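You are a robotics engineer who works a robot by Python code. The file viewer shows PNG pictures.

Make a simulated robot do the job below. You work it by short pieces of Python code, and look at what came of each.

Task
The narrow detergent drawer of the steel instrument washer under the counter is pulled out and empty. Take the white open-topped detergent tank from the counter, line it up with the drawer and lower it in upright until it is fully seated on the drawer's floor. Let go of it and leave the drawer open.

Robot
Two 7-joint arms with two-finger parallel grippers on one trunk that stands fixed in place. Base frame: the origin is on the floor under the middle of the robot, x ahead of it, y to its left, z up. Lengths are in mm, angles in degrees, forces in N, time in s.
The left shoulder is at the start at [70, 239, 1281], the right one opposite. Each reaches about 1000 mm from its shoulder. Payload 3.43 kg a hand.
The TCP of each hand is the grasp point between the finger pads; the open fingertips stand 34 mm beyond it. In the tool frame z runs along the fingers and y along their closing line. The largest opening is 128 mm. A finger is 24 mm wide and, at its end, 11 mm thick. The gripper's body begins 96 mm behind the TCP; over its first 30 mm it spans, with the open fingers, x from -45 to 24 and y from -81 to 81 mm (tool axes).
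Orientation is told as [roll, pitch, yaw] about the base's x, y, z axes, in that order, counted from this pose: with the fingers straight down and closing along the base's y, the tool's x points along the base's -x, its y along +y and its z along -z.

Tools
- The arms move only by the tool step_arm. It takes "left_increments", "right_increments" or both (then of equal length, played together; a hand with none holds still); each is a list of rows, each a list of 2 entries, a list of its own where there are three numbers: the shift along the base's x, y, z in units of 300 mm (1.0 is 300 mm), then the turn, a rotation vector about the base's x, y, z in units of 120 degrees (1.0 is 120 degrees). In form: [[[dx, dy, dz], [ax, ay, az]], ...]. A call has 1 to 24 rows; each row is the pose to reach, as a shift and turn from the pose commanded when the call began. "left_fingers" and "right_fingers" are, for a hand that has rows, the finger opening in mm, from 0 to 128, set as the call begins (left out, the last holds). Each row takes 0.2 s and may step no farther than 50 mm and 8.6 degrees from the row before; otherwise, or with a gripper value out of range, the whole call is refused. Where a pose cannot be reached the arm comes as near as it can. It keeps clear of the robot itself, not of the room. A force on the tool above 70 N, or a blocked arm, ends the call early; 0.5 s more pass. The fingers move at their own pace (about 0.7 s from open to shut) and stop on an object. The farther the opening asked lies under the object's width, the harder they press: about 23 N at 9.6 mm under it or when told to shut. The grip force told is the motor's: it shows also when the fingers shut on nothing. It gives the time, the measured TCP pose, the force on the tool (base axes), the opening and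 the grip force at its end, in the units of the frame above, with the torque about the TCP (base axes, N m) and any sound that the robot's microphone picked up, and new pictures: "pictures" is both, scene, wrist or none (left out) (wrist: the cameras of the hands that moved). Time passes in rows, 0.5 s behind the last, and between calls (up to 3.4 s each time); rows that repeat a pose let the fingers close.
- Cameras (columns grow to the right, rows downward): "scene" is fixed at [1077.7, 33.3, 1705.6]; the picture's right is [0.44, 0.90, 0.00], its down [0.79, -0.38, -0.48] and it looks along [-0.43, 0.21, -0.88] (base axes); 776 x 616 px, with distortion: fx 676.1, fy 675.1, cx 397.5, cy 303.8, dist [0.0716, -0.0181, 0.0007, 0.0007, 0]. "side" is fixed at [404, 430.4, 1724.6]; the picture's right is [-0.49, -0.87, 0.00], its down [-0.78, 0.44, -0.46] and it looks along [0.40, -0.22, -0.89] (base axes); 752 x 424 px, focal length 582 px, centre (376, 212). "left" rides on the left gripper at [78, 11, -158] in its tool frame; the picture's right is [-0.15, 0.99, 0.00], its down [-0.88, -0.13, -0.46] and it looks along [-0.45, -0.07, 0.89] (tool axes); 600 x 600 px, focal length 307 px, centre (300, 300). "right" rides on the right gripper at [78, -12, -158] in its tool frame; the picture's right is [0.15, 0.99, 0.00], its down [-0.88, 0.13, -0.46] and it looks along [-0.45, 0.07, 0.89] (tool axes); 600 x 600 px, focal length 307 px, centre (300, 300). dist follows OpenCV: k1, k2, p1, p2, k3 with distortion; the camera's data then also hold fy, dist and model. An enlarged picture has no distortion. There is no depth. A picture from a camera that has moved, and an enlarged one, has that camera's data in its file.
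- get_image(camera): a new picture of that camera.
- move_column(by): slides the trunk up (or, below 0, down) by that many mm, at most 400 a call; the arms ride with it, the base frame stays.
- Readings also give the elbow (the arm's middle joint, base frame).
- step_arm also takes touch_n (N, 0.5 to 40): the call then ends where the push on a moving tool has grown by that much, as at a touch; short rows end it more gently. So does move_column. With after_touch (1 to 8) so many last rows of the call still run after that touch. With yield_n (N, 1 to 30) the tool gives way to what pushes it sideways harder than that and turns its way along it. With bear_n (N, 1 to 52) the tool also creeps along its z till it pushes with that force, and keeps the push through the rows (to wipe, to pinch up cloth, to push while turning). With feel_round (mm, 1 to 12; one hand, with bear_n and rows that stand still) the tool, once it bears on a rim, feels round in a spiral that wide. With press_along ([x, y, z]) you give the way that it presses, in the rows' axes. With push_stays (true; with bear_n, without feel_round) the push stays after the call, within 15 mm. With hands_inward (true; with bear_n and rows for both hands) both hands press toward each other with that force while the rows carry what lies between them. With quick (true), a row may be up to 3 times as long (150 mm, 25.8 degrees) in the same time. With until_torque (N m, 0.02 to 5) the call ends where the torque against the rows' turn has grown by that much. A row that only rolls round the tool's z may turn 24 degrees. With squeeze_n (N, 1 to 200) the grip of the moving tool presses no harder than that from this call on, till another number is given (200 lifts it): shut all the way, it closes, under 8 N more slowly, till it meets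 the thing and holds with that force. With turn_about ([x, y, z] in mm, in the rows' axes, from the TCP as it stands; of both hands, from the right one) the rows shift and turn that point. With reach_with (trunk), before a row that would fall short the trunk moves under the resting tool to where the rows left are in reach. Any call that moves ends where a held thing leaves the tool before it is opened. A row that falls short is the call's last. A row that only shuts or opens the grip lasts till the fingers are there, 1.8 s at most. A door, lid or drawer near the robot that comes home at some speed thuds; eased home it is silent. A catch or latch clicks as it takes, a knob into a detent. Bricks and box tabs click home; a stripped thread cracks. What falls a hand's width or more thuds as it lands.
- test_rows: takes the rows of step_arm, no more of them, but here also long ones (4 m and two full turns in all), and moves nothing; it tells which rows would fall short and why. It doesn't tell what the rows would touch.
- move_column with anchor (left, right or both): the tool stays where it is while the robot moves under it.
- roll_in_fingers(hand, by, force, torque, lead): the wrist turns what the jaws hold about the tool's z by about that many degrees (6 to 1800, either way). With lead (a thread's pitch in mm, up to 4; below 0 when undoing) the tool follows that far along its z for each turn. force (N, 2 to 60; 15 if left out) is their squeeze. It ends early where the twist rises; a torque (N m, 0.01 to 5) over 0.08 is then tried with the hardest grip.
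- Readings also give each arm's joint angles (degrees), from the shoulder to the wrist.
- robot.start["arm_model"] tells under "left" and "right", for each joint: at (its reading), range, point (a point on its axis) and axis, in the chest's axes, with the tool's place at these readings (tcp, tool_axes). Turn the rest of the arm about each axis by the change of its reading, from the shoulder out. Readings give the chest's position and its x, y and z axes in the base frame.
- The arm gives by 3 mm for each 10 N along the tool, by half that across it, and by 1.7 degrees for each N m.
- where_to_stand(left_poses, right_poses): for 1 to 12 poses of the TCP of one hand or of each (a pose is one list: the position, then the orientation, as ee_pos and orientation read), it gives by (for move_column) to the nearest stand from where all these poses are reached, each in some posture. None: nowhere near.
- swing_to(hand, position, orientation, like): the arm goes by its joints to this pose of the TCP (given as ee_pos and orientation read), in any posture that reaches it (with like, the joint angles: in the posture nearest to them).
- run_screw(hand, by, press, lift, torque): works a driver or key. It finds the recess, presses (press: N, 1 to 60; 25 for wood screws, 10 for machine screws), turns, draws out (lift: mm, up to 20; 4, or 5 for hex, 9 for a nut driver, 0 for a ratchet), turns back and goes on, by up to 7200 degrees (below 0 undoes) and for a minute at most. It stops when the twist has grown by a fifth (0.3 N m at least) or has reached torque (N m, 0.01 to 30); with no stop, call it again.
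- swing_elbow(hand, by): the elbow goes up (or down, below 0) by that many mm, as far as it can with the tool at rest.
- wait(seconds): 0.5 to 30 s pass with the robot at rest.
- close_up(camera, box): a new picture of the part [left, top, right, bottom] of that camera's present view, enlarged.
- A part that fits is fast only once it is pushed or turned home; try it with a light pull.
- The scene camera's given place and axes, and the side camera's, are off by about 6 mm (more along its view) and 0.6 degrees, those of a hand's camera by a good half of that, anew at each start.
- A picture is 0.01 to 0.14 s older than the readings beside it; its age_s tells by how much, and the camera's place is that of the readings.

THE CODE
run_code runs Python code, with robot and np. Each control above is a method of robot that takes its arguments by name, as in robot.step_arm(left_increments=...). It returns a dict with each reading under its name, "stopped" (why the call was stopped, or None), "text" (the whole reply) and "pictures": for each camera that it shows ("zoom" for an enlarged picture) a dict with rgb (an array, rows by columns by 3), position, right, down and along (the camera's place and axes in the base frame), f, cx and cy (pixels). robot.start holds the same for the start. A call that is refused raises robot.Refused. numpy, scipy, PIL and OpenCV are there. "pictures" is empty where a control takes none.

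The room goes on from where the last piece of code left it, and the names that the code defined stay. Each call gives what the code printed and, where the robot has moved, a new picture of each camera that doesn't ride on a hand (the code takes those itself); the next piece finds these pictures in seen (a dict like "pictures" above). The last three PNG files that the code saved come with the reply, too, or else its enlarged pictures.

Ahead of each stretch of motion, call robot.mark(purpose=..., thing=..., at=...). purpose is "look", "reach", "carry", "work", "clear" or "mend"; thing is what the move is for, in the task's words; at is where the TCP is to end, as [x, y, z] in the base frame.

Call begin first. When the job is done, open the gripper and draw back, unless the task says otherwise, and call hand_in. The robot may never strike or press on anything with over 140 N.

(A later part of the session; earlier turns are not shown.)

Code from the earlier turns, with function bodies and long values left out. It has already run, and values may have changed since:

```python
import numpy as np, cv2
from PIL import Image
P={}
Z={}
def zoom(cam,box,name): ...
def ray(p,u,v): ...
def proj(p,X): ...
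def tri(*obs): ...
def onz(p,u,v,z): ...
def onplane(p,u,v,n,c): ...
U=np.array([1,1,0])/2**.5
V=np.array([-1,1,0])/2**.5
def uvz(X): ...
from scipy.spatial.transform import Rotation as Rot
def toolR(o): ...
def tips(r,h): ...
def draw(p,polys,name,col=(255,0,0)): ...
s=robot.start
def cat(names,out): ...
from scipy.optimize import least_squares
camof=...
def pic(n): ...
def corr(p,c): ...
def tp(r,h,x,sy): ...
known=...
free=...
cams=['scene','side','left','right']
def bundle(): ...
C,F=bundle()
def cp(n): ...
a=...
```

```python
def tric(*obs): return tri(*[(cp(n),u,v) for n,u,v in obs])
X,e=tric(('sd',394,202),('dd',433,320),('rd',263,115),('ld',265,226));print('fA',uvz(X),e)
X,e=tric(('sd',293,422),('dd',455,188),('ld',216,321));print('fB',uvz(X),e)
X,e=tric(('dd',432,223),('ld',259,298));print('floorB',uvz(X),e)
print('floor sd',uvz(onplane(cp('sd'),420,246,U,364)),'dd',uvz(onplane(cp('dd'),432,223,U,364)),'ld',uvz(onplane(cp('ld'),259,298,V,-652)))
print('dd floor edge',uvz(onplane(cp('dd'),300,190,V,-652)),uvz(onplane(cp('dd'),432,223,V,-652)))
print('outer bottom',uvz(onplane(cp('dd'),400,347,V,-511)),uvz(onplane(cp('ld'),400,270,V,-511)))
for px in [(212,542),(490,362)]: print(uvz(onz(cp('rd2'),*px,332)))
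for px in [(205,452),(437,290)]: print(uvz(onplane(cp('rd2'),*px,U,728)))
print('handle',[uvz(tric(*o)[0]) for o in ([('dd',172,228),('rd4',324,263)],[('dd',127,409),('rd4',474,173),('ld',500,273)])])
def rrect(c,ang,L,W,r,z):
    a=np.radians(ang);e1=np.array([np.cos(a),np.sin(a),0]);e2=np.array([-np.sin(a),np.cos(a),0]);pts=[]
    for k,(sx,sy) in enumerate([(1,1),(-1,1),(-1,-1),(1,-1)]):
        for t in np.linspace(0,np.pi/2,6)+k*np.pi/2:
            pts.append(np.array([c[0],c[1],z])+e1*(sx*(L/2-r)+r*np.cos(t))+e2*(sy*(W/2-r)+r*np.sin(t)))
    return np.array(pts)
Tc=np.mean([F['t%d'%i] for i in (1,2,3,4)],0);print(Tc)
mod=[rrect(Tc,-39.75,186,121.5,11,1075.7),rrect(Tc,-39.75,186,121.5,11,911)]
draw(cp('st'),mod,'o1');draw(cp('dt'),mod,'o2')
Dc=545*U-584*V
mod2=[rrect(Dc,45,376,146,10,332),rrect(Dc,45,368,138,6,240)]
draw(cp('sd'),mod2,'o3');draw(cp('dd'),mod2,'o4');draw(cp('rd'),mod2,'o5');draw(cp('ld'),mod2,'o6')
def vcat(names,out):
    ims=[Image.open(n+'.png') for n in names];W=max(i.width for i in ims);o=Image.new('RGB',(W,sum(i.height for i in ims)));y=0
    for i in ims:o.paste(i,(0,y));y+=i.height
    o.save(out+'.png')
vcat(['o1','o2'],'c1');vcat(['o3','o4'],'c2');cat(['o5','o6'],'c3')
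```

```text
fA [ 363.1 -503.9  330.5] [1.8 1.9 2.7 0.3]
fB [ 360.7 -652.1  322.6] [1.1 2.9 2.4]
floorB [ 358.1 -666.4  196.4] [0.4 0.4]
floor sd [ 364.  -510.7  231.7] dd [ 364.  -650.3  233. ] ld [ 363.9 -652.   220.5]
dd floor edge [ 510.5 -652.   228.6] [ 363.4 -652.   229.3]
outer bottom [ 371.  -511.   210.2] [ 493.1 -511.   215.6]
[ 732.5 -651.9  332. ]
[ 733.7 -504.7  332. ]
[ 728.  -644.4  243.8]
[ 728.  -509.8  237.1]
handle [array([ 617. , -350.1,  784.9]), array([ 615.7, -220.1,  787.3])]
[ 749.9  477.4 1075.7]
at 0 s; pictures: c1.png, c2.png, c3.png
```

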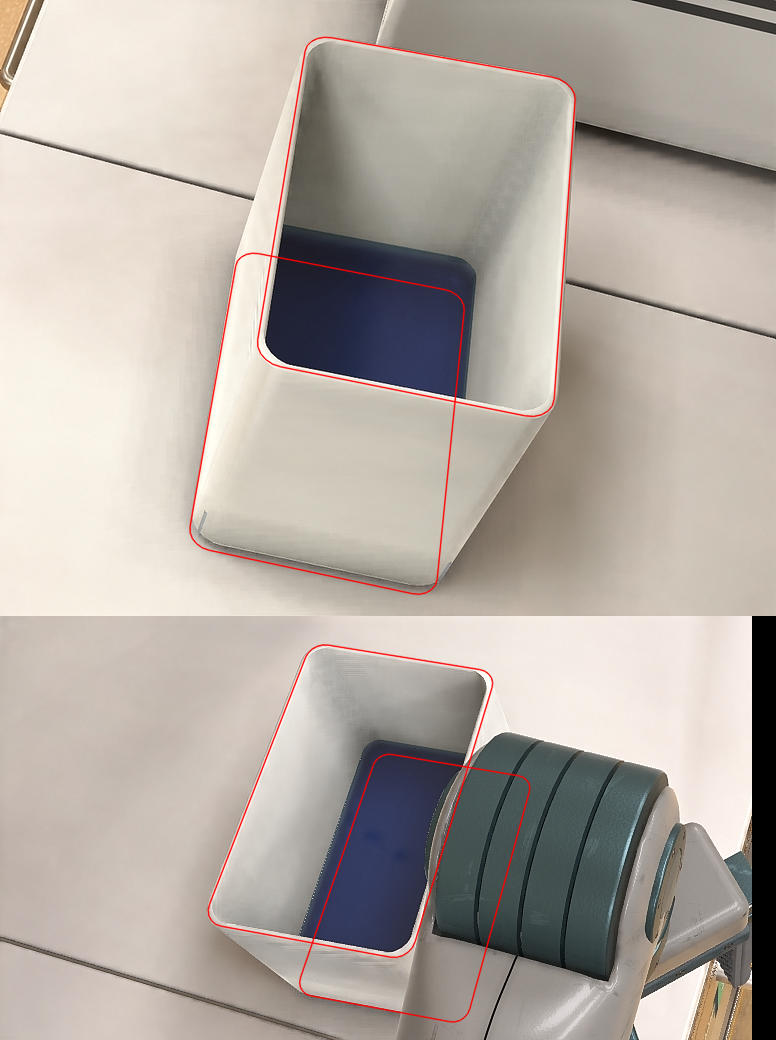

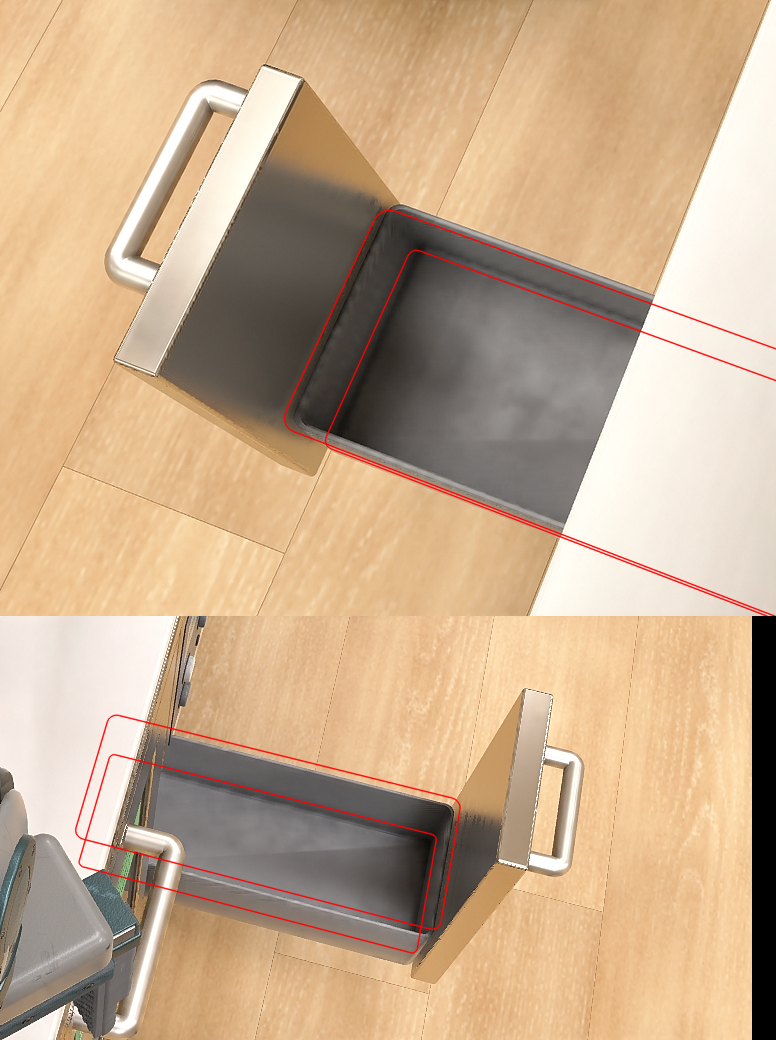

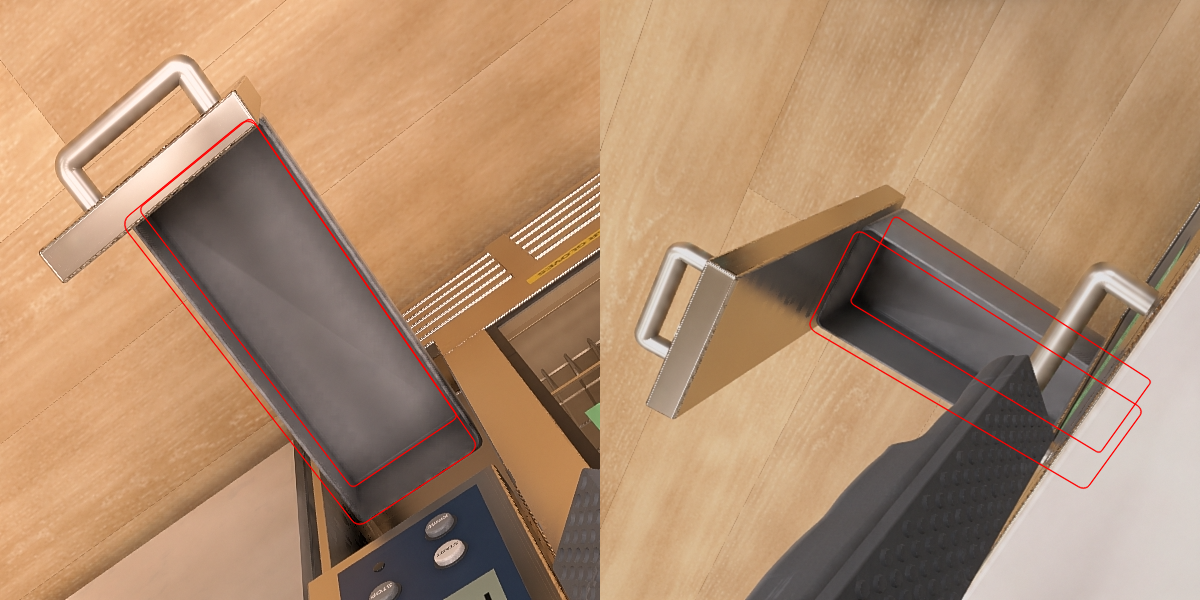

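```python
def fitline(obs):
    def res(x):
        r=[]
        for n,u,v in obs:
            o,d=ray(cp(n),u,v);nn=np.cross(d,U);nn/=np.linalg.norm(nn)
            r.append((x[0]*V+np.array([0,0,x[1]])-o)@nn)
        return r
    o=least_squares(res,[-500,330]);return o.x,o.fun
print('A',fitline([('sd',405,206),('sd',652,298),('rd',265,121),('rd',476,433),('dd',185,256),('dd',420,318),('ld',280,232),('ld',440,335)]))
print('B',fitline([('sd',312,428),('sd',560,525),('rd',135,227),('rd',353,511),('dd',175,121),('dd',445,188),('ld',222,326),('ld',350,402)]))
print('Abottom',uvz(onplane(cp('dd'),400,347,V,-505)),uvz(onplane(cp('ld'),400,270,V,-505)))
print('device',uvz(onz(cp('left'),484,220,915)),uvz(onz(cp('scene'),776,176,915)))
print('cleaner',uvz(onz(cp('side'),205,134,915)),uvz(onz(cp('side'),240,97,950)))
print('floor seen',[onz(cp('scene'),0,v,0) for v in (0,300,610)])
yaw0=-39.75
G=np.array([Tc[0],Tc[1],1066.]);D=500*U-578*V
print(G,D)
for y in (45,-135):
    print(y,robot.where_to_stand(left_poses=[[D[0],D[1],1100,0,0,y]])['text'])
    print(y,robot.where_to_stand(left_poses=[[D[0],D[1],z,0,0,y] for z in (370,520)])['text'])
def rows(r,h,pts,yaws=None):
    p0=np.array(r[h+'_ee_pos']) if isinstance(r,dict) else np.array(r)
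    if yaws is None: yaws=np.zeros(len(pts))
    return [[((np.array(p)-p0)/300).tolist(),[0,0,float(y)/120]] for p,y in zip(pts,yaws)]
def ss(N): t=np.arange(1,N+1)/N;return t*t*(3-2*t)
N=12;k=ss(N)
L0=np.array(s['left_ee_pos']);R0p=np.array(s['right_ee_pos'])
PG=np.array([G[0],G[1],1122.])
Lp=[L0+(PG-L0)*a+np.array([0,0,22*np.sin(np.pi*a)]) for a in k]
Rp=[R0p+(np.array([450,-400,1130])-R0p)*a for a in k]
Lr=rows(s,'left',Lp,yaw0*k);Rr=rows(s,'right',Rp)
t=robot.test_rows(left_increments=Lr,right_increments=Rr);print(t)
t=robot.test_rows(left_increments=rows(s,'left',[PG,G,G+[0,0,45],[758,200,1110],[D[0],D[1],1100],[D[0],D[1],1000],[D[0],D[1],950],[D[0],D[1],900],[D[0],D[1],850]],[yaw0,yaw0,yaw0,0,45,45,45,45,45]),right_increments=[Rr[-1]]*9);print(t['text'])
```

```text
A (array([-505.1,  324.3]), array([ 0.5, -1.2,  2.1, -0.5, -1.6, -0.8,  1.5,  0. ]))
B (array([-651.3,  323.5]), array([ 0.5, -0.6,  0.9, -0.3, -0.6, -0.6,  0.6,  0.1]))
Abottom [ 373.5 -505.   227.4] [ 494.8 -505.   228.9]
device [849.4  31.5 915. ] [1089.8   40.6  915. ]
cleaner [1015.  -443.4  915. ] [ 969.9 -507.2  950. ]
floor seen [array([-1536.9,  -335.1,     0. ]), array([-259.1, -581.8,    0. ]), array([ 560.7, -722.1,    0. ])]
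[ 749.9  477.4 1066. ] [762.3 -55.2   0. ]
45 by: None
45 by: None
-135 by: None
-135 by: None
{'stopped': None, 'text': 'every row is in reach', 'every row is in reach': '', 'pictures': {}}
left hand would fall short: row 9 (row 9: the arm is stretched; short by 31.0 mm and 0.0 degrees; the last pose is in reach with the trunk moved by -150.0 mm; with reach_with the robot looks for a place from which the rows are in reach)
at 0 s; pictures: scene, side
```

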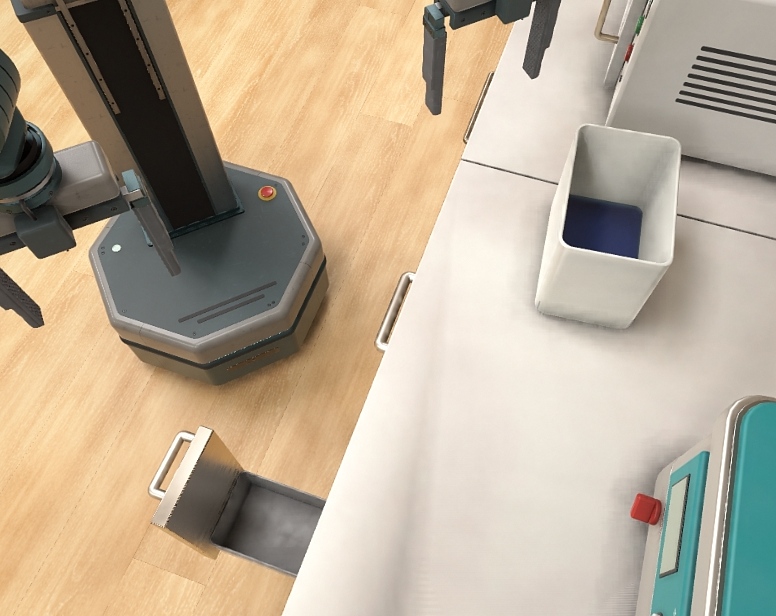

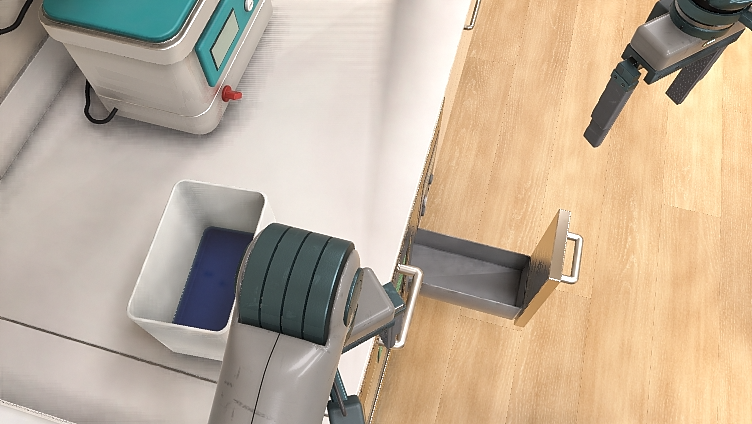

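```python
AM=s['arm_model']
def fk(h,q):
    m=AM[h];pts=np.array(m['point'],float);ax=np.array(m['axis'],float);tcp=np.array(m['tcp'],float);T=np.array(m['tool_axes'],float)
    for i in range(7):
        R=Rot.from_rotvec(ax[i]/np.linalg.norm(ax[i])*np.radians(q[i]-m['at'][i])).as_matrix();o=pts[i].copy()
        pts[i+1:]=(pts[i+1:]-o)@R.T+o;ax[i+1:]=ax[i+1:]@R.T;tcp=R@(tcp-o)+o;T=T@R.T
    return pts,tcp,T
for j4 in (2,10,20,25,30,40,50,60,70):
    q=list(AM['left']['at']);q[3]=j4;pts,_,_=fk('left',q);print(j4,round(np.linalg.norm(pts[5]-pts[1]),1))
sh=np.array([70,239,0]);dirn=(D-sh)/np.linalg.norm(D-sh);print(np.linalg.norm(D-sh))
for ex in (0,10,20,30,40):
    E=D+dirn*ex
    t=robot.test_rows(left_increments=rows(s,'left',[PG,G,G+[0,0,45],[758,200,1110]]+[[E[0],E[1],z] for z in (1100,1050,1000,950)],[yaw0,yaw0,yaw0,0,45,45,45,45]),right_increments=[Rr[-1]]*8);print(ex,t['text'])
for ex in (0,-20,-40,-60):
    E=D+dirn*ex
    print(ex,[robot.where_to_stand(left_poses=[[E[0],E[1],z,0,0,45]])['text'] for z in (1050,385)])
print(robot.where_to_stand(left_poses=[[*G,0,0,yaw0]])['text'])
```

```text
2 766.0
10 767.8
20 764.9
25 761.2
30 756.2
40 741.9
50 722.0
60 696.7
70 666.2
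752.16501767437
0 every row is in reach
10 every row is in reach
20 left hand would fall short: row 5, 6, 7, 8 (row 5: the arm is stretched; short by 12.0 mm and 2.0 degrees; no clear posture reaches the last pose from here; it does with the tool turned by [-21.0, -21.0, 0.0] degrees about the base axes; with reach_with the robot looks for a place from which the rows are in reach)
30 left hand would fall short: row 5, 6, 7, 8 (row 5: the arm is stretched; short by 31.0 mm and 5.0 degrees; no clear posture reaches the last pose from here; it does with the tool turned by [-21.0, -21.0, 0.0] degrees about the base axes; with reach_with the robot looks for a place from which the rows are in reach)
40 left hand would fall short: row 5, 6, 7, 8 (row 5: the arm is stretched; short by 49.0 mm and 8.0 degrees; no clear posture reaches the last pose from here; it does with the tool turned by [-21.0, -21.0, 0.0] degrees about the base axes; with reach_with the robot looks for a place from which the rows are in reach)
0 ['by: None', 'by: None']
-20 ['by: None', 'by: None']
-40 ['by: 0.0', 'by: -700.0']
-60 ['by: None', 'by: -700.0']
by: 0.0
at 0 s; pictures: scene, side
```

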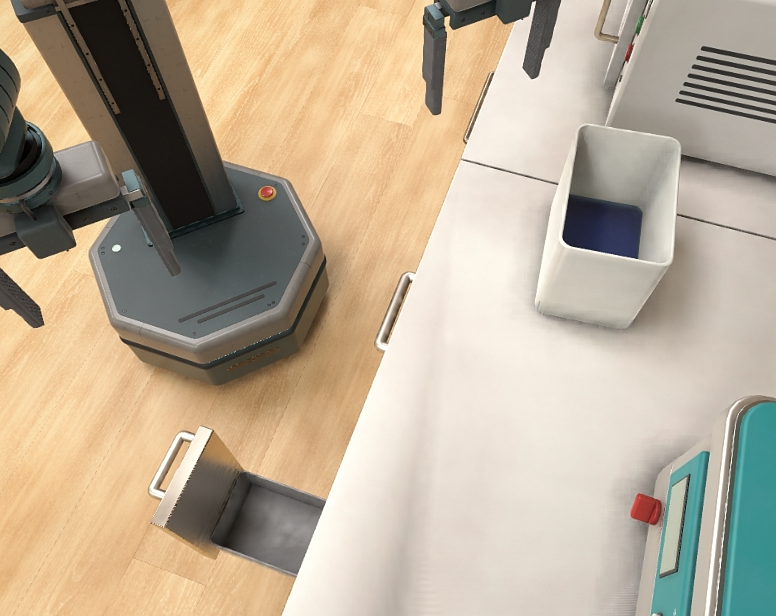

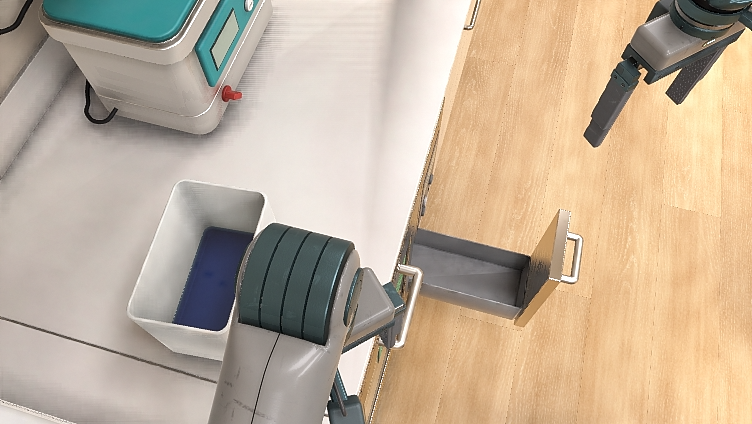

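```python
robot.mark(purpose="reach",thing="white detergent tank",at=G.tolist())
r=robot.step_arm(left_increments=Lr,right_increments=Rr,left_fingers=128,pictures='wrist')
print(r['text'])
P['l2']=robot.get_image(camera='left')['pictures']['left'];camof['l2']='left'
draw(cp('l2'),mod[:1]+tips(r,'left'),'o1')
zoom('left',[100,80,500,480],'l2z');camof['l2z']='left'
zoom('scene',[520,70,720,290],'s2z');camof['s2z']='scene'
draw(cp('s2z'),mod[:1]+tips(r,'left'),'s2z')
```

```text
clock: 3.7
left_ee_pos: [747.6, 475.2, 1122.8]
left_orientation: [-0.1, 0.1, -39.8]
left_ft_force: [-0.2, 0.5, 0.2]
left_wrist_torque: [0.02, -0.03, -0.03]
left_grip_width: 128.3
left_grip_force: 0.1
left_joint angles: [91.0, 41.4, -75.5, 51.7, 81.0, -102.4, -30.2]
left_elbow: [413.3, 498.8, 1295.1]
right_ee_pos: [448.5, -401.6, 1130.1]
right_orientation: [0.0, 0.1, 0.0]
right_ft_force: [-0.2, 0.1, 0.1]
right_wrist_torque: [0.02, -0.03, 0.0]
right_grip_width: 127.9
right_grip_force: 0.0
right_joint angles: [90.4, 73.8, -75.0, 125.5, -81.0, 102.3, -127.3]
right_elbow: [221.4, -639.6, 1291.4]
left joints allow a turn about the tool's z of: [140.0, -200.0]
right joints allow a turn about the tool's z of: [300.0, -40.0]
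trunk travel left (down, up): [-761.0, 179.0]
chest position: [5.4, -0.7, 1280.1]
chest axes: [[1.0, -0.0001, -0.0039], [0.0001, 1.0, 0.0002], [0.0039, -0.0002, 1.0]]
l2z {'position': array([ 697.9,  535.2, 1284.5]), 'right': array([ 0.7,  0.7, -0. ]), 'down': array([ 0.6, -0.7,  0.5]), 'along': array([ 0.3, -0.3, -0.9]), 'f': 460.1, 'cx': 300.0, 'cy': 330.0, 'age_s': 0.023, 'rgb': (600, 600, 3)}
s2z {'position': array([1077.7,   33.3, 1705.6]), 'right': array([0.4, 0.9, 0. ]), 'down': array([ 0.8, -0.4, -0.5]), 'along': array([-0.4,  0.2, -0.9]), 'f': 1908.2, 'cx': -231.2, 'cy': 654.2, 'age_s': 0.024, 'rgb': (616, 776, 3)}
at 4 s; pictures: scene, side, o1.png, l2z.png, s2z.png
```

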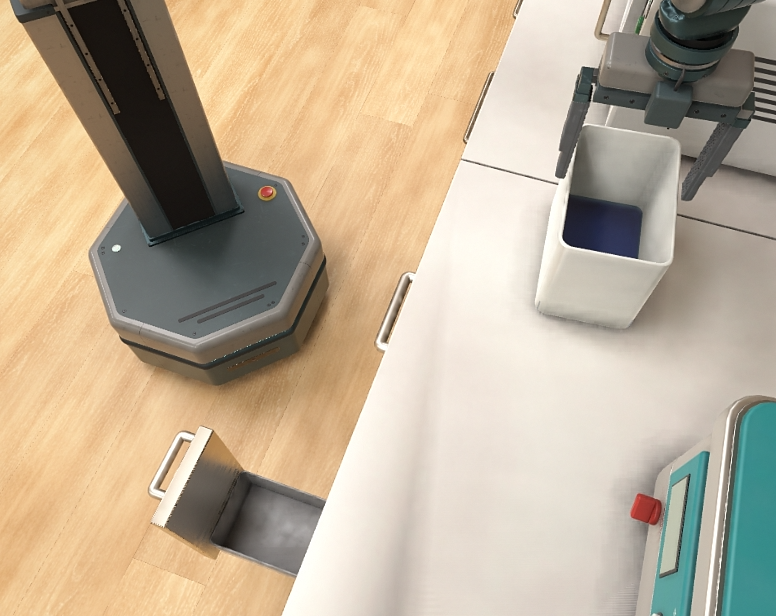

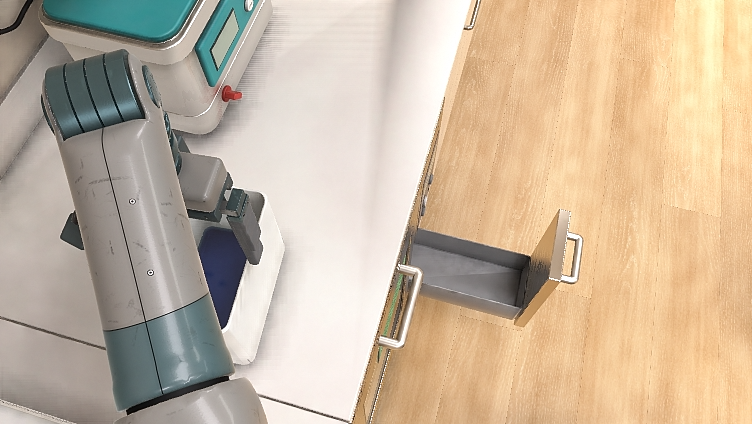

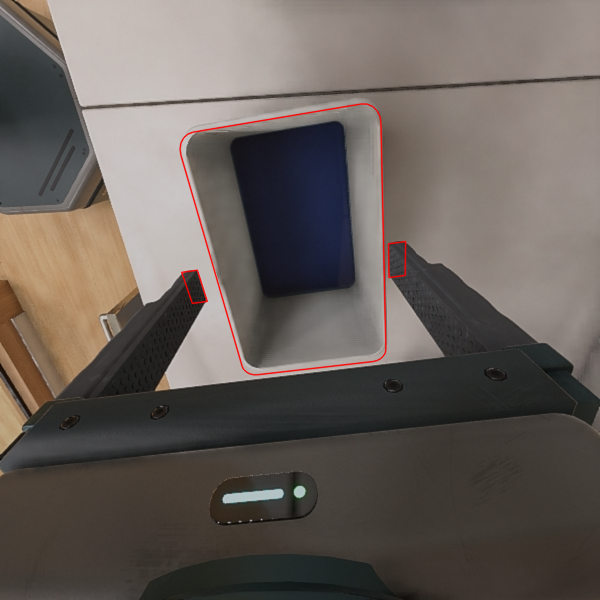

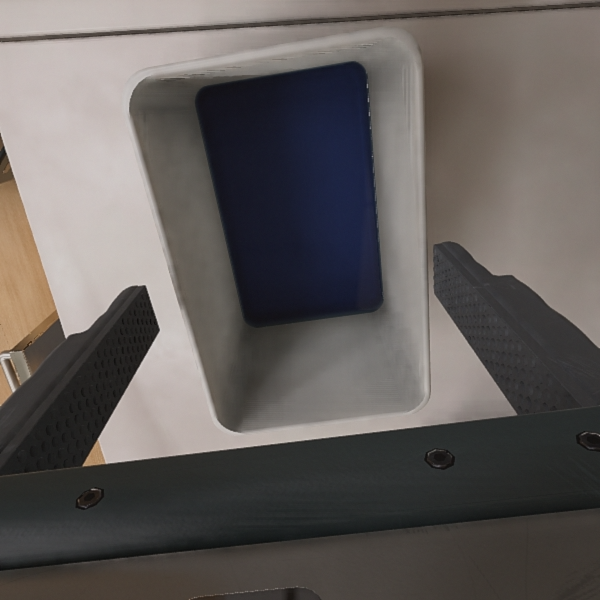

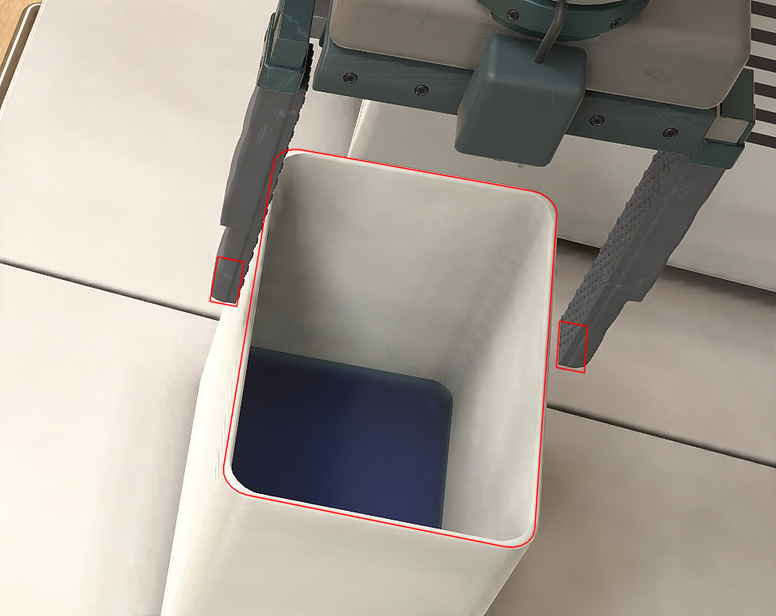

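```python
def intool(r,X,h='left'): return toolR(r[h+'_orientation']).T@(X-np.array(r[h+'_ee_pos']))
for z in (1075.7,1078):
    print(z)
    for n,px in [('L',(128,112)),('L',(170,272)),('L',(212,412)),('R',(423,65)),('R',(427,240)),('R',(430,392)),('T',(155,67)),('T',(385,27)),('B',(245,433)),('B',(408,413))]:
        print(n,intool(r,onz(cp('l2z'),*px,z)))
zoom('left',[165,220,265,320],'a1');camof['a1']='left'
zoom('left',[335,200,435,300],'a2');camof['a2']='left'
cat(['a1','a2'],'c1')
zoom('side',[190,170,320,300],'d2z');camof['d2z']='side'
draw(cp('d2z'),mod[:1]+tips(r,'left'),'d2z')
```

```text
1075.7
L [ 81.3 -54.6  47.3]
L [ 12.  -56.1  47.2]
L [-71.  -55.   47.1]
R [81.  64.8 47.1]
R [10.3 65.2 47. ]
R [-74.8  65.3  46.9]
T [ 95.2 -39.2  47.3]
T [95.6 50.8 47.2]
B [-88.2 -39.7  47. ]
B [-87.3  52.9  46.9]
1078
L [ 81.2 -53.8  45. ]
L [ 12.8 -55.3  44.9]
L [-69.4 -54.2  44.8]
R [80.9 64.3 44.8]
R [11.1 64.6 44.7]
R [-73.1  64.7  44.6]
T [ 95.  -38.6  45. ]
T [95.4 50.4 44.9]
B [-86.3 -39.1  44.7]
B [-85.5  52.5  44.6]
a1 {'position': array([ 697.9,  535.2, 1284.5]), 'right': array([ 0.7,  0.7, -0. ]), 'down': array([ 0.6, -0.7,  0.5]), 'along': array([ 0.3, -0.3, -0.9]), 'f': 1840.3, 'cx': 810.0, 'cy': 480.0, 'age_s': 0.023, 'rgb': (600, 600, 3)}
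a2 {'position': array([ 697.9,  535.2, 1284.5]), 'right': array([ 0.7,  0.7, -0. ]), 'down': array([ 0.6, -0.7,  0.5]), 'along': array([ 0.3, -0.3, -0.9]), 'f': 1840.3, 'cx': -210.0, 'cy': 600.0, 'age_s': 0.023, 'rgb': (600, 600, 3)}
d2z {'position': array([ 404. ,  430.4, 1724.6]), 'right': array([-0.5, -0.9,  0. ]), 'down': array([-0.8,  0.4, -0.5]), 'along': array([ 0.4, -0.2, -0.9]), 'f': 1899.7, 'cx': 770.6, 'cy': 137.0, 'age_s': 0.024, 'rgb': (424, 752, 3)}
at 4 s; pictures: a2.png, c1.png, d2z.png
```

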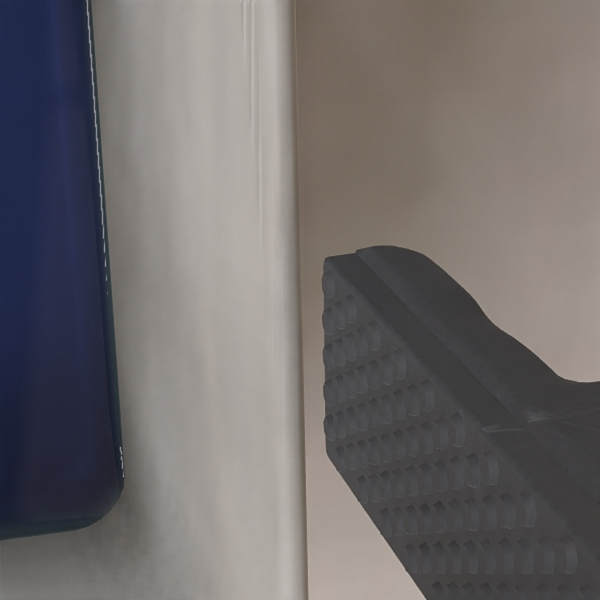

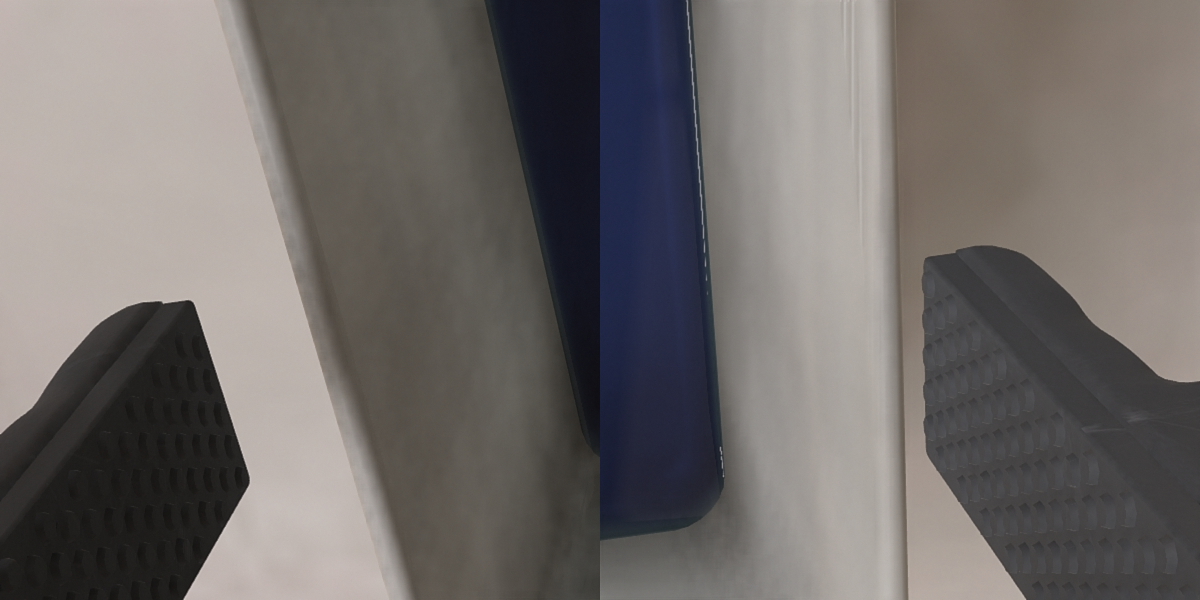

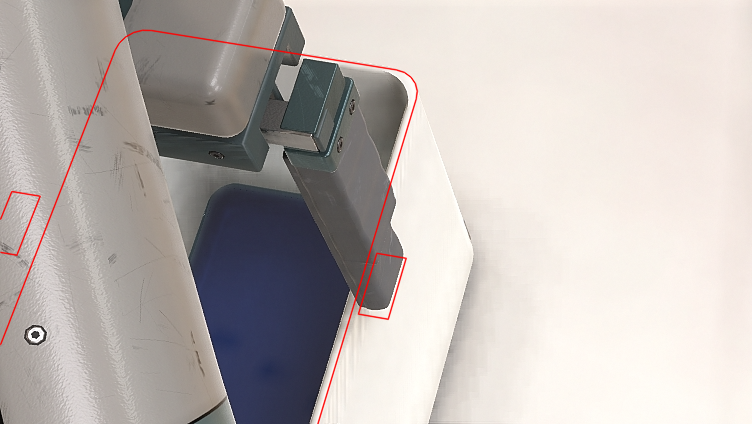

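```python
yl=np.mean([intool(r,onz(cp('a1'),*px,1074))[1] for px in [(215,0),(300,295),(388,600)]])
yr=np.mean([intool(r,onz(cp('a2'),*px,1074))[1] for px in [(295,0),(302,300),(308,600)]])
zt=r['left_ee_pos'][2]-34
fl=np.mean([intool(r,onz(cp('a1'),*px,zt)) for px in [(192,300),(250,484)]],0)
fr=np.mean([intool(r,onz(cp('a2'),*px,zt)) for px in [(324,257),(326,455)]],0)
print(yl,yr,fl,fr)
dy=(yl+yr)/2-(fl[1]+fr[1])/2;print(dy)
assert 3<dy<6
sh=toolR(r['left_orientation'])@np.array([2.5,dy,0]);sh[2]=0
dz=[-2,-5,-10,-18,-28,-38,-48,-55,-58]
pts=[sh*(0.8 if i==0 else 1)+[0,0,z] for i,z in enumerate(dz)]
robot.mark(purpose="reach",thing="white detergent tank",at=(np.array(r['left_ee_pos'])+pts[-1]).tolist())
r=robot.step_arm(left_increments=rows([0,0,0],'left',pts),touch_n=5,pictures='wrist')
print(r['text'],r['stopped'])
Image.fromarray(r['pictures']['left']['rgb']).save('l.png')
zoom('scene',[520,70,720,290],'s3z');camof['s3z']='scene'
draw(cp('s3z'),mod[:1]+tips(r,'left'),'s3z')
```

```text
-57.05553162168178 65.8846943264814 [ -0.  -64.2  34.1] [ 0.6 64.7 33.9]
4.1415579347535
clock: 6.8
left_ee_pos: [748.7, 480.5, 1065.5]
left_orientation: [-0.1, 0.1, -39.8]
left_ft_force: [0.0, 0.5, 0.1]
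left_wrist_torque: [0.03, 0.01, 0.02]
left_grip_width: 128.3
left_grip_force: 0.1
left_joint angles: [85.8, 41.9, -74.8, 52.0, 79.8, -97.8, -30.6]
left_elbow: [410.0, 501.9, 1263.8]
right_ee_pos: [449.0, -401.3, 1129.5]
right_orientation: [0.0, 0.1, 0.0]
right_ft_force: [0.0, -0.5, -0.4]
right_wrist_torque: [0.01, 0.05, 0.01]
right_grip_width: 127.9
right_grip_force: 0.1
right_joint angles: [90.4, 73.9, -75.0, 125.5, -81.0, 102.4, -127.4]
right_elbow: [217.8, -643.3, 1286.2]
left joints allow a turn about the tool's z of: [140.0, -200.0]
trunk travel left (down, up): [-761.0, 179.0]
chest position: [5.5, -0.7, 1280.1]
chest axes: [[1.0, 0.0, -0.0039], [0.0, 1.0, 0.0002], [0.0039, -0.0002, 1.0]] None
s3z {'position': array([1077.7,   33.3, 1705.6]), 'right': array([0.4, 0.9, 0. ]), 'down': array([ 0.8, -0.4, -0.5]), 'along': array([-0.4,  0.2, -0.9]), 'f': 1908.2, 'cx': -231.2, 'cy': 654.2, 'age_s': 0.018, 'rgb': (616, 776, 3)}
at 7 s; pictures: scene, side, l.png, s3z.png
```

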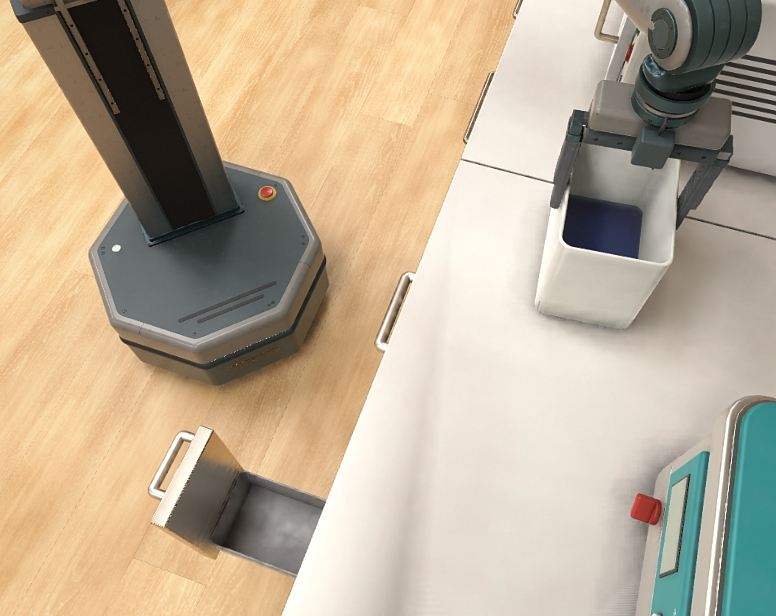

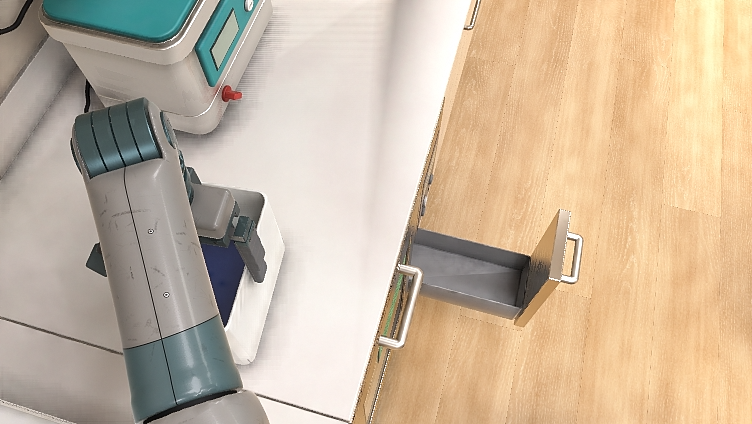

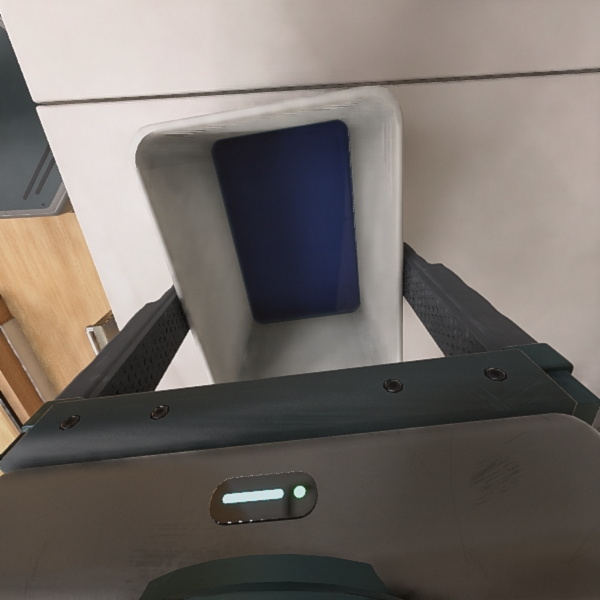

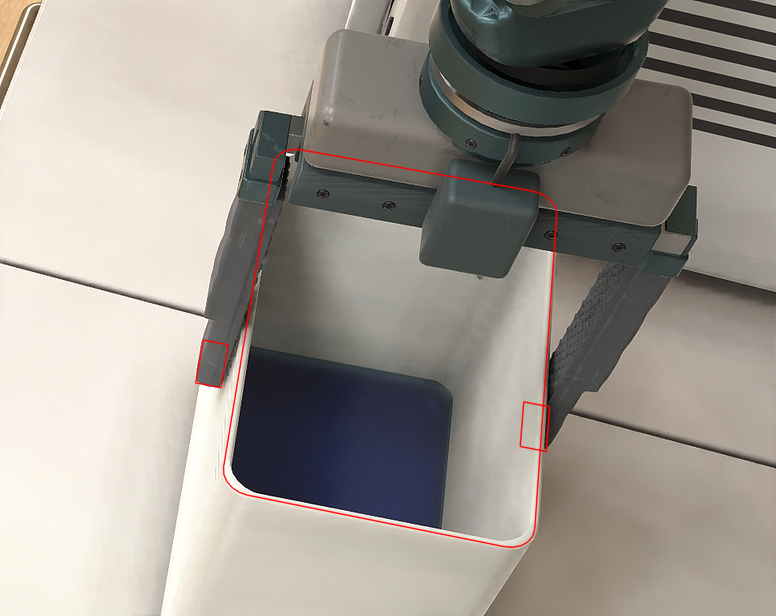

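```python
def brief(r):
    print('stopped',r['stopped'])
    for l in r['text'].split('\n'):
        if not l.startswith('right') or 'ee_pos' in l or 'ft_force' in l: print(' ',l)
robot.mark(purpose="reach",thing="white detergent tank",at=list(r['left_ee_pos']))
r=robot.step_arm(left_increments=[[[0,0,0],[0,0,0]]],left_fingers=0,pictures='wrist')
brief(r);rg=r;P['lg']=r['pictures']['left'];camof['lg']='left'
assert 114<r['left_grip_width']<125 and r['left_grip_force']>15
robot.mark(purpose="carry",thing="white detergent tank",at=(np.array(r['left_ee_pos'])+[0,0,45]).tolist())
r=robot.step_arm(left_increments=rows([0,0,0],'left',[[0,0,45*a] for a in ss(5)]),pictures='wrist')
brief(r);rl=r
Image.fromarray(np.concatenate([P['lg']['rgb'],r['pictures']['left']['rgb']],1)).save('l.png')
```

```text
stopped None
  clock: 7.8
  left_ee_pos: [748.5, 480.4, 1065.5]
  left_orientation: [-0.1, 0.1, -39.8]
  left_ft_force: [-1.8, -1.3, -0.3]
  left_mean force: [-0.25, -1.04, 0.4]
  left_wrist_torque: [0.28, 0.16, 0.07]
  left_grip_width: 124.8
  left_grip_force: 22.9
  left_joint angles: [85.8, 41.8, -74.8, 52.0, 79.7, -97.8, -30.7]
  left_elbow: [410.0, 501.9, 1263.8]
  right_ee_pos: [448.8, -401.3, 1129.6]
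  right_ft_force: [-0.3, 0.5, 0.0]
  left joints allow a turn about the tool's z of: [140.0, -200.0]
  trunk travel left (down, up): [-761.0, 179.0]
  chest position: [5.3, -0.9, 1280.1]
  chest axes: [[1.0, 0.0, -0.0038], [0.0, 1.0, 0.0003], [0.0038, -0.0003, 1.0]]
stopped None
  clock: 9.2
  left_ee_pos: [749.5, 480.9, 1109.0]
  left_orientation: [-0.2, 0.0, -39.7]
  left_ft_force: [0.7, -0.3, -5.4]
  left_wrist_torque: [0.0, 0.0, -0.01]
  left_grip_width: 124.8
  left_grip_force: 23.0
  left_joint angles: [90.6, 41.6, -76.5, 51.0, 81.6, -100.8, -31.0]
  left_elbow: [413.0, 498.2, 1289.0]
  right_ee_pos: [448.9, -400.7, 1130.1]
  right_ft_force: [0.2, 0.3, -0.3]
  left joints allow a turn about the tool's z of: [140.0, -200.0]
  trunk travel left (down, up): [-761.0, 179.0]
  chest position: [5.9, 0.2, 1277.4]
  chest axes: [[1.0, 0.0, -0.0045], [0.0, 1.0, -0.0001], [0.0045, 0.0001, 1.0]]
at 9 s; pictures: scene, side, l.png
```

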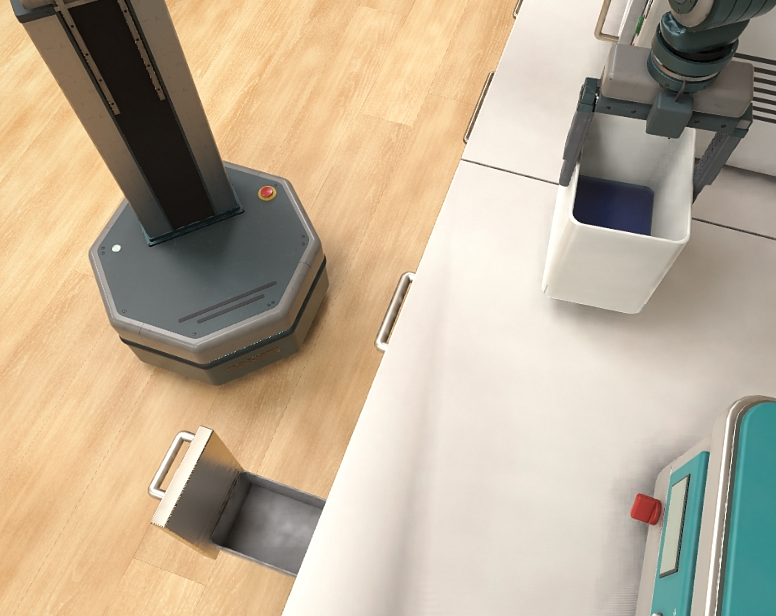

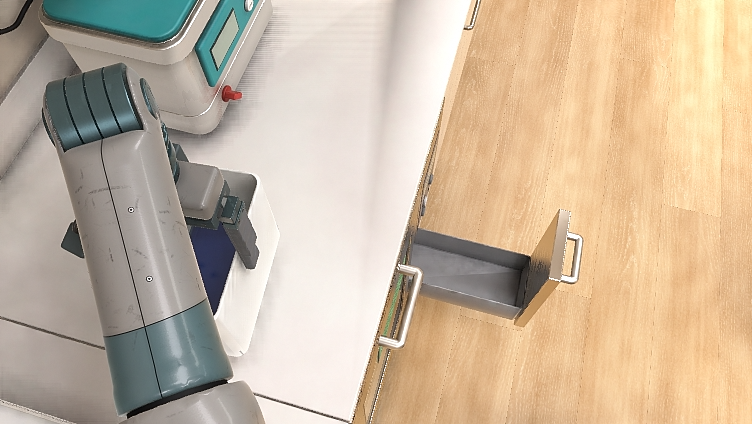

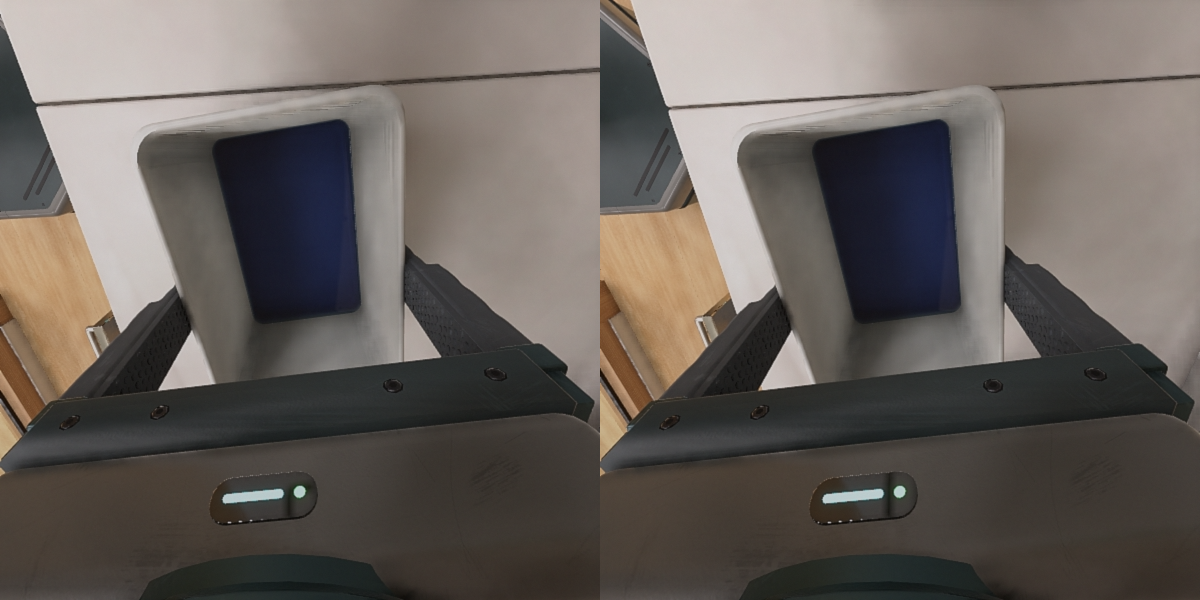

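```python
D=497*U-578*V
p0=np.array(r['left_ee_pos']);k=ss(20)
pts=[np.array([*(p0+(D-p0)*a)[:2],p0[2]-12*max(0,(a-0.85)/0.15)**2]) for a in k]
rw=rows(p0,'left',pts,(45-r['left_orientation'][2])*k)
t=robot.test_rows(left_increments=rw);print(t['text'])
assert 'every row' in t['text']
robot.mark(purpose="carry",thing="white detergent tank",at=pts[-1].tolist())
r=robot.step_arm(left_increments=rw,pictures='wrist')
brief(r);print(uvz(np.array(r['left_ee_pos'])))
P['l4']=r['pictures']['left'];camof['l4']='left'
Dc=547*U-578.2*V
tub=[rrect(Dc,45,376,148,10,324)]
panel=[np.array([F[n] for n in ('oA','iA','iB','oB')])]
draw(cp('l4'),tub+panel,'l')
```

```text
every row is in reach
stopped None
  clock: 13.7
  left_ee_pos: [761.1, -57.7, 1096.7]
  left_orientation: [-0.2, 0.1, 45.0]
  left_ft_force: [0.2, -0.4, -5.7]
  left_wrist_torque: [0.06, -0.04, -0.02]
  left_grip_width: 124.8
  left_grip_force: 23.0
  left_joint angles: [90.3, -7.5, -74.9, 37.0, 78.1, -98.7, 88.5]
  left_elbow: [492.6, 152.7, 1292.6]
  right_ee_pos: [448.8, -401.0, 1129.6]
  right_ft_force: [-0.6, -0.4, 0.2]
  left joints allow a turn about the tool's z of: [260.0, -80.0]
  trunk travel left (down, up): [-761.0, 179.0]
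  chest position: [6.0, -2.8, 1279.8]
  chest axes: [[1.0, 0.0, -0.0049], [0.0, 1.0, 0.0022], [0.0049, -0.0022, 1.0]]
[ 497.4 -579.  1096.7]
at 14 s; pictures: scene, side, l.png
```

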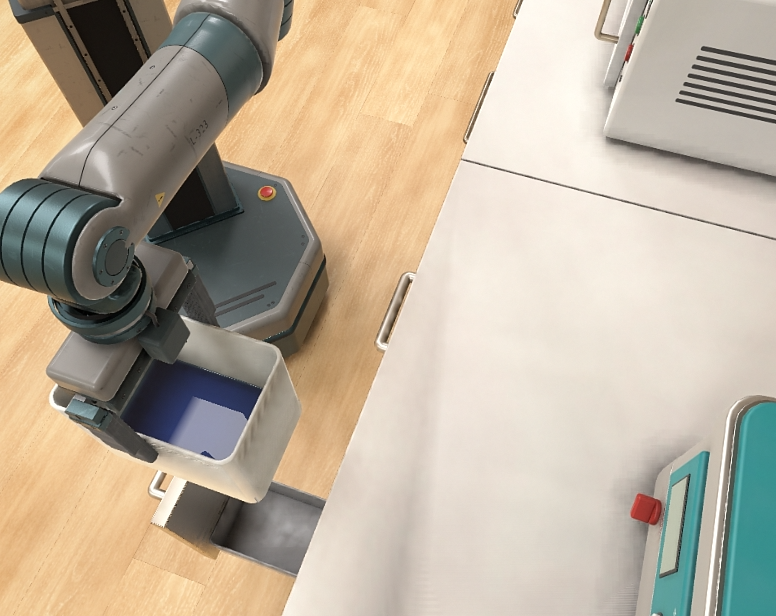

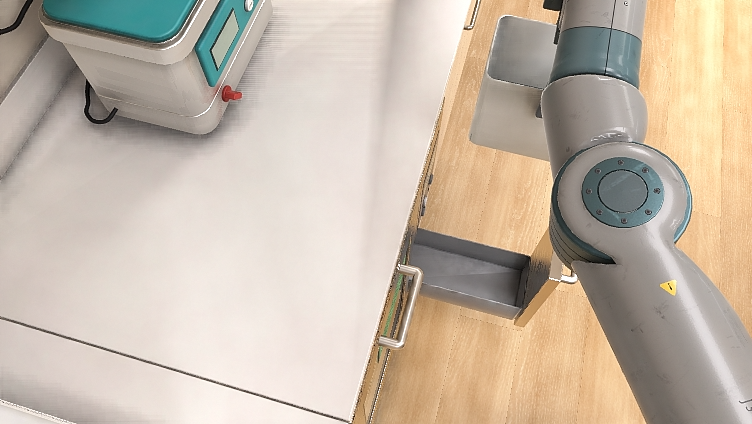

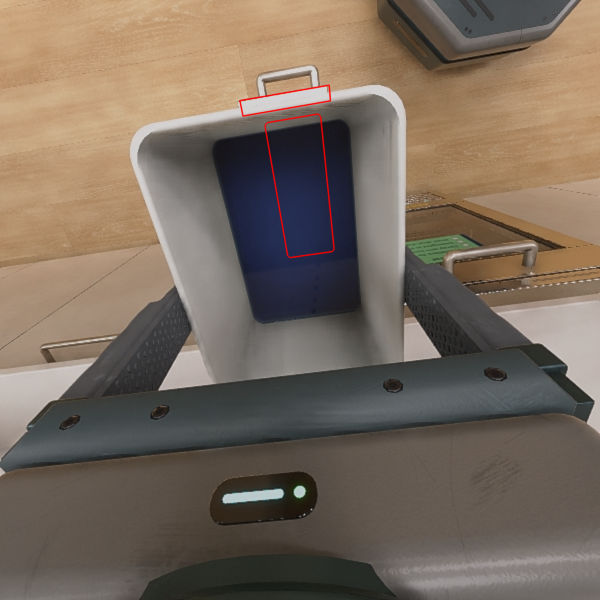

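```python
print('cam housing',[intool(s,onz(cp('dd'),*px,z)) for px in [(141,315),(104,254)] for z in (1270,1310)])
robot.mark(purpose="carry",thing="white detergent tank",at=[D[0],D[1],500])
r=robot.move_column(by=-400)
brief(r);print(uvz(np.array(r['left_ee_pos'])))
P['l5']=robot.get_image(camera='left')['pictures']['left'];camof['l5']='left'
P['r5']=robot.get_image(camera='right')['pictures']['right'];camof['r5']='right'
draw(cp('l5'),tub+panel,'l');draw(cp('r5'),tub+panel,'r')
```

```text
cam housing [array([  25.1,  -70.9, -154.2]), array([  35.3,  -62.9, -194.2]), array([   1.3,  -70.9, -154.2]), array([  13.6,  -62.9, -194.2])]
stopped None
  clock: 18.9
  left_ee_pos: [758.0, -59.6, 698.4]
  left_orientation: [0.0, 0.1, 44.8]
  left_ft_force: [-1.1, 0.7, -6.6]
  left_wrist_torque: [0.02, -0.04, -0.02]
  left_grip_width: 124.8
  left_grip_force: 23.4
  left_joint angles: [90.6, -8.0, -75.5, 36.1, 78.7, -98.6, 88.0]
  left_elbow: [492.7, 148.3, 890.7]
  right_ee_pos: [448.7, -401.2, 729.4]
  right_ft_force: [0.0, -0.3, 0.6]
  trunk travel left (down, up): [-361.0, 579.0]
  chest position: [3.8, -2.3, 879.7]
  chest axes: [[1.0, 0.0, -0.0048], [0.0, 1.0, 0.0022], [0.0048, -0.0022, 1.0]]
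[ 493.8 -578.1  698.4]
at 19 s; pictures: scene, side, l.png, r.png
```

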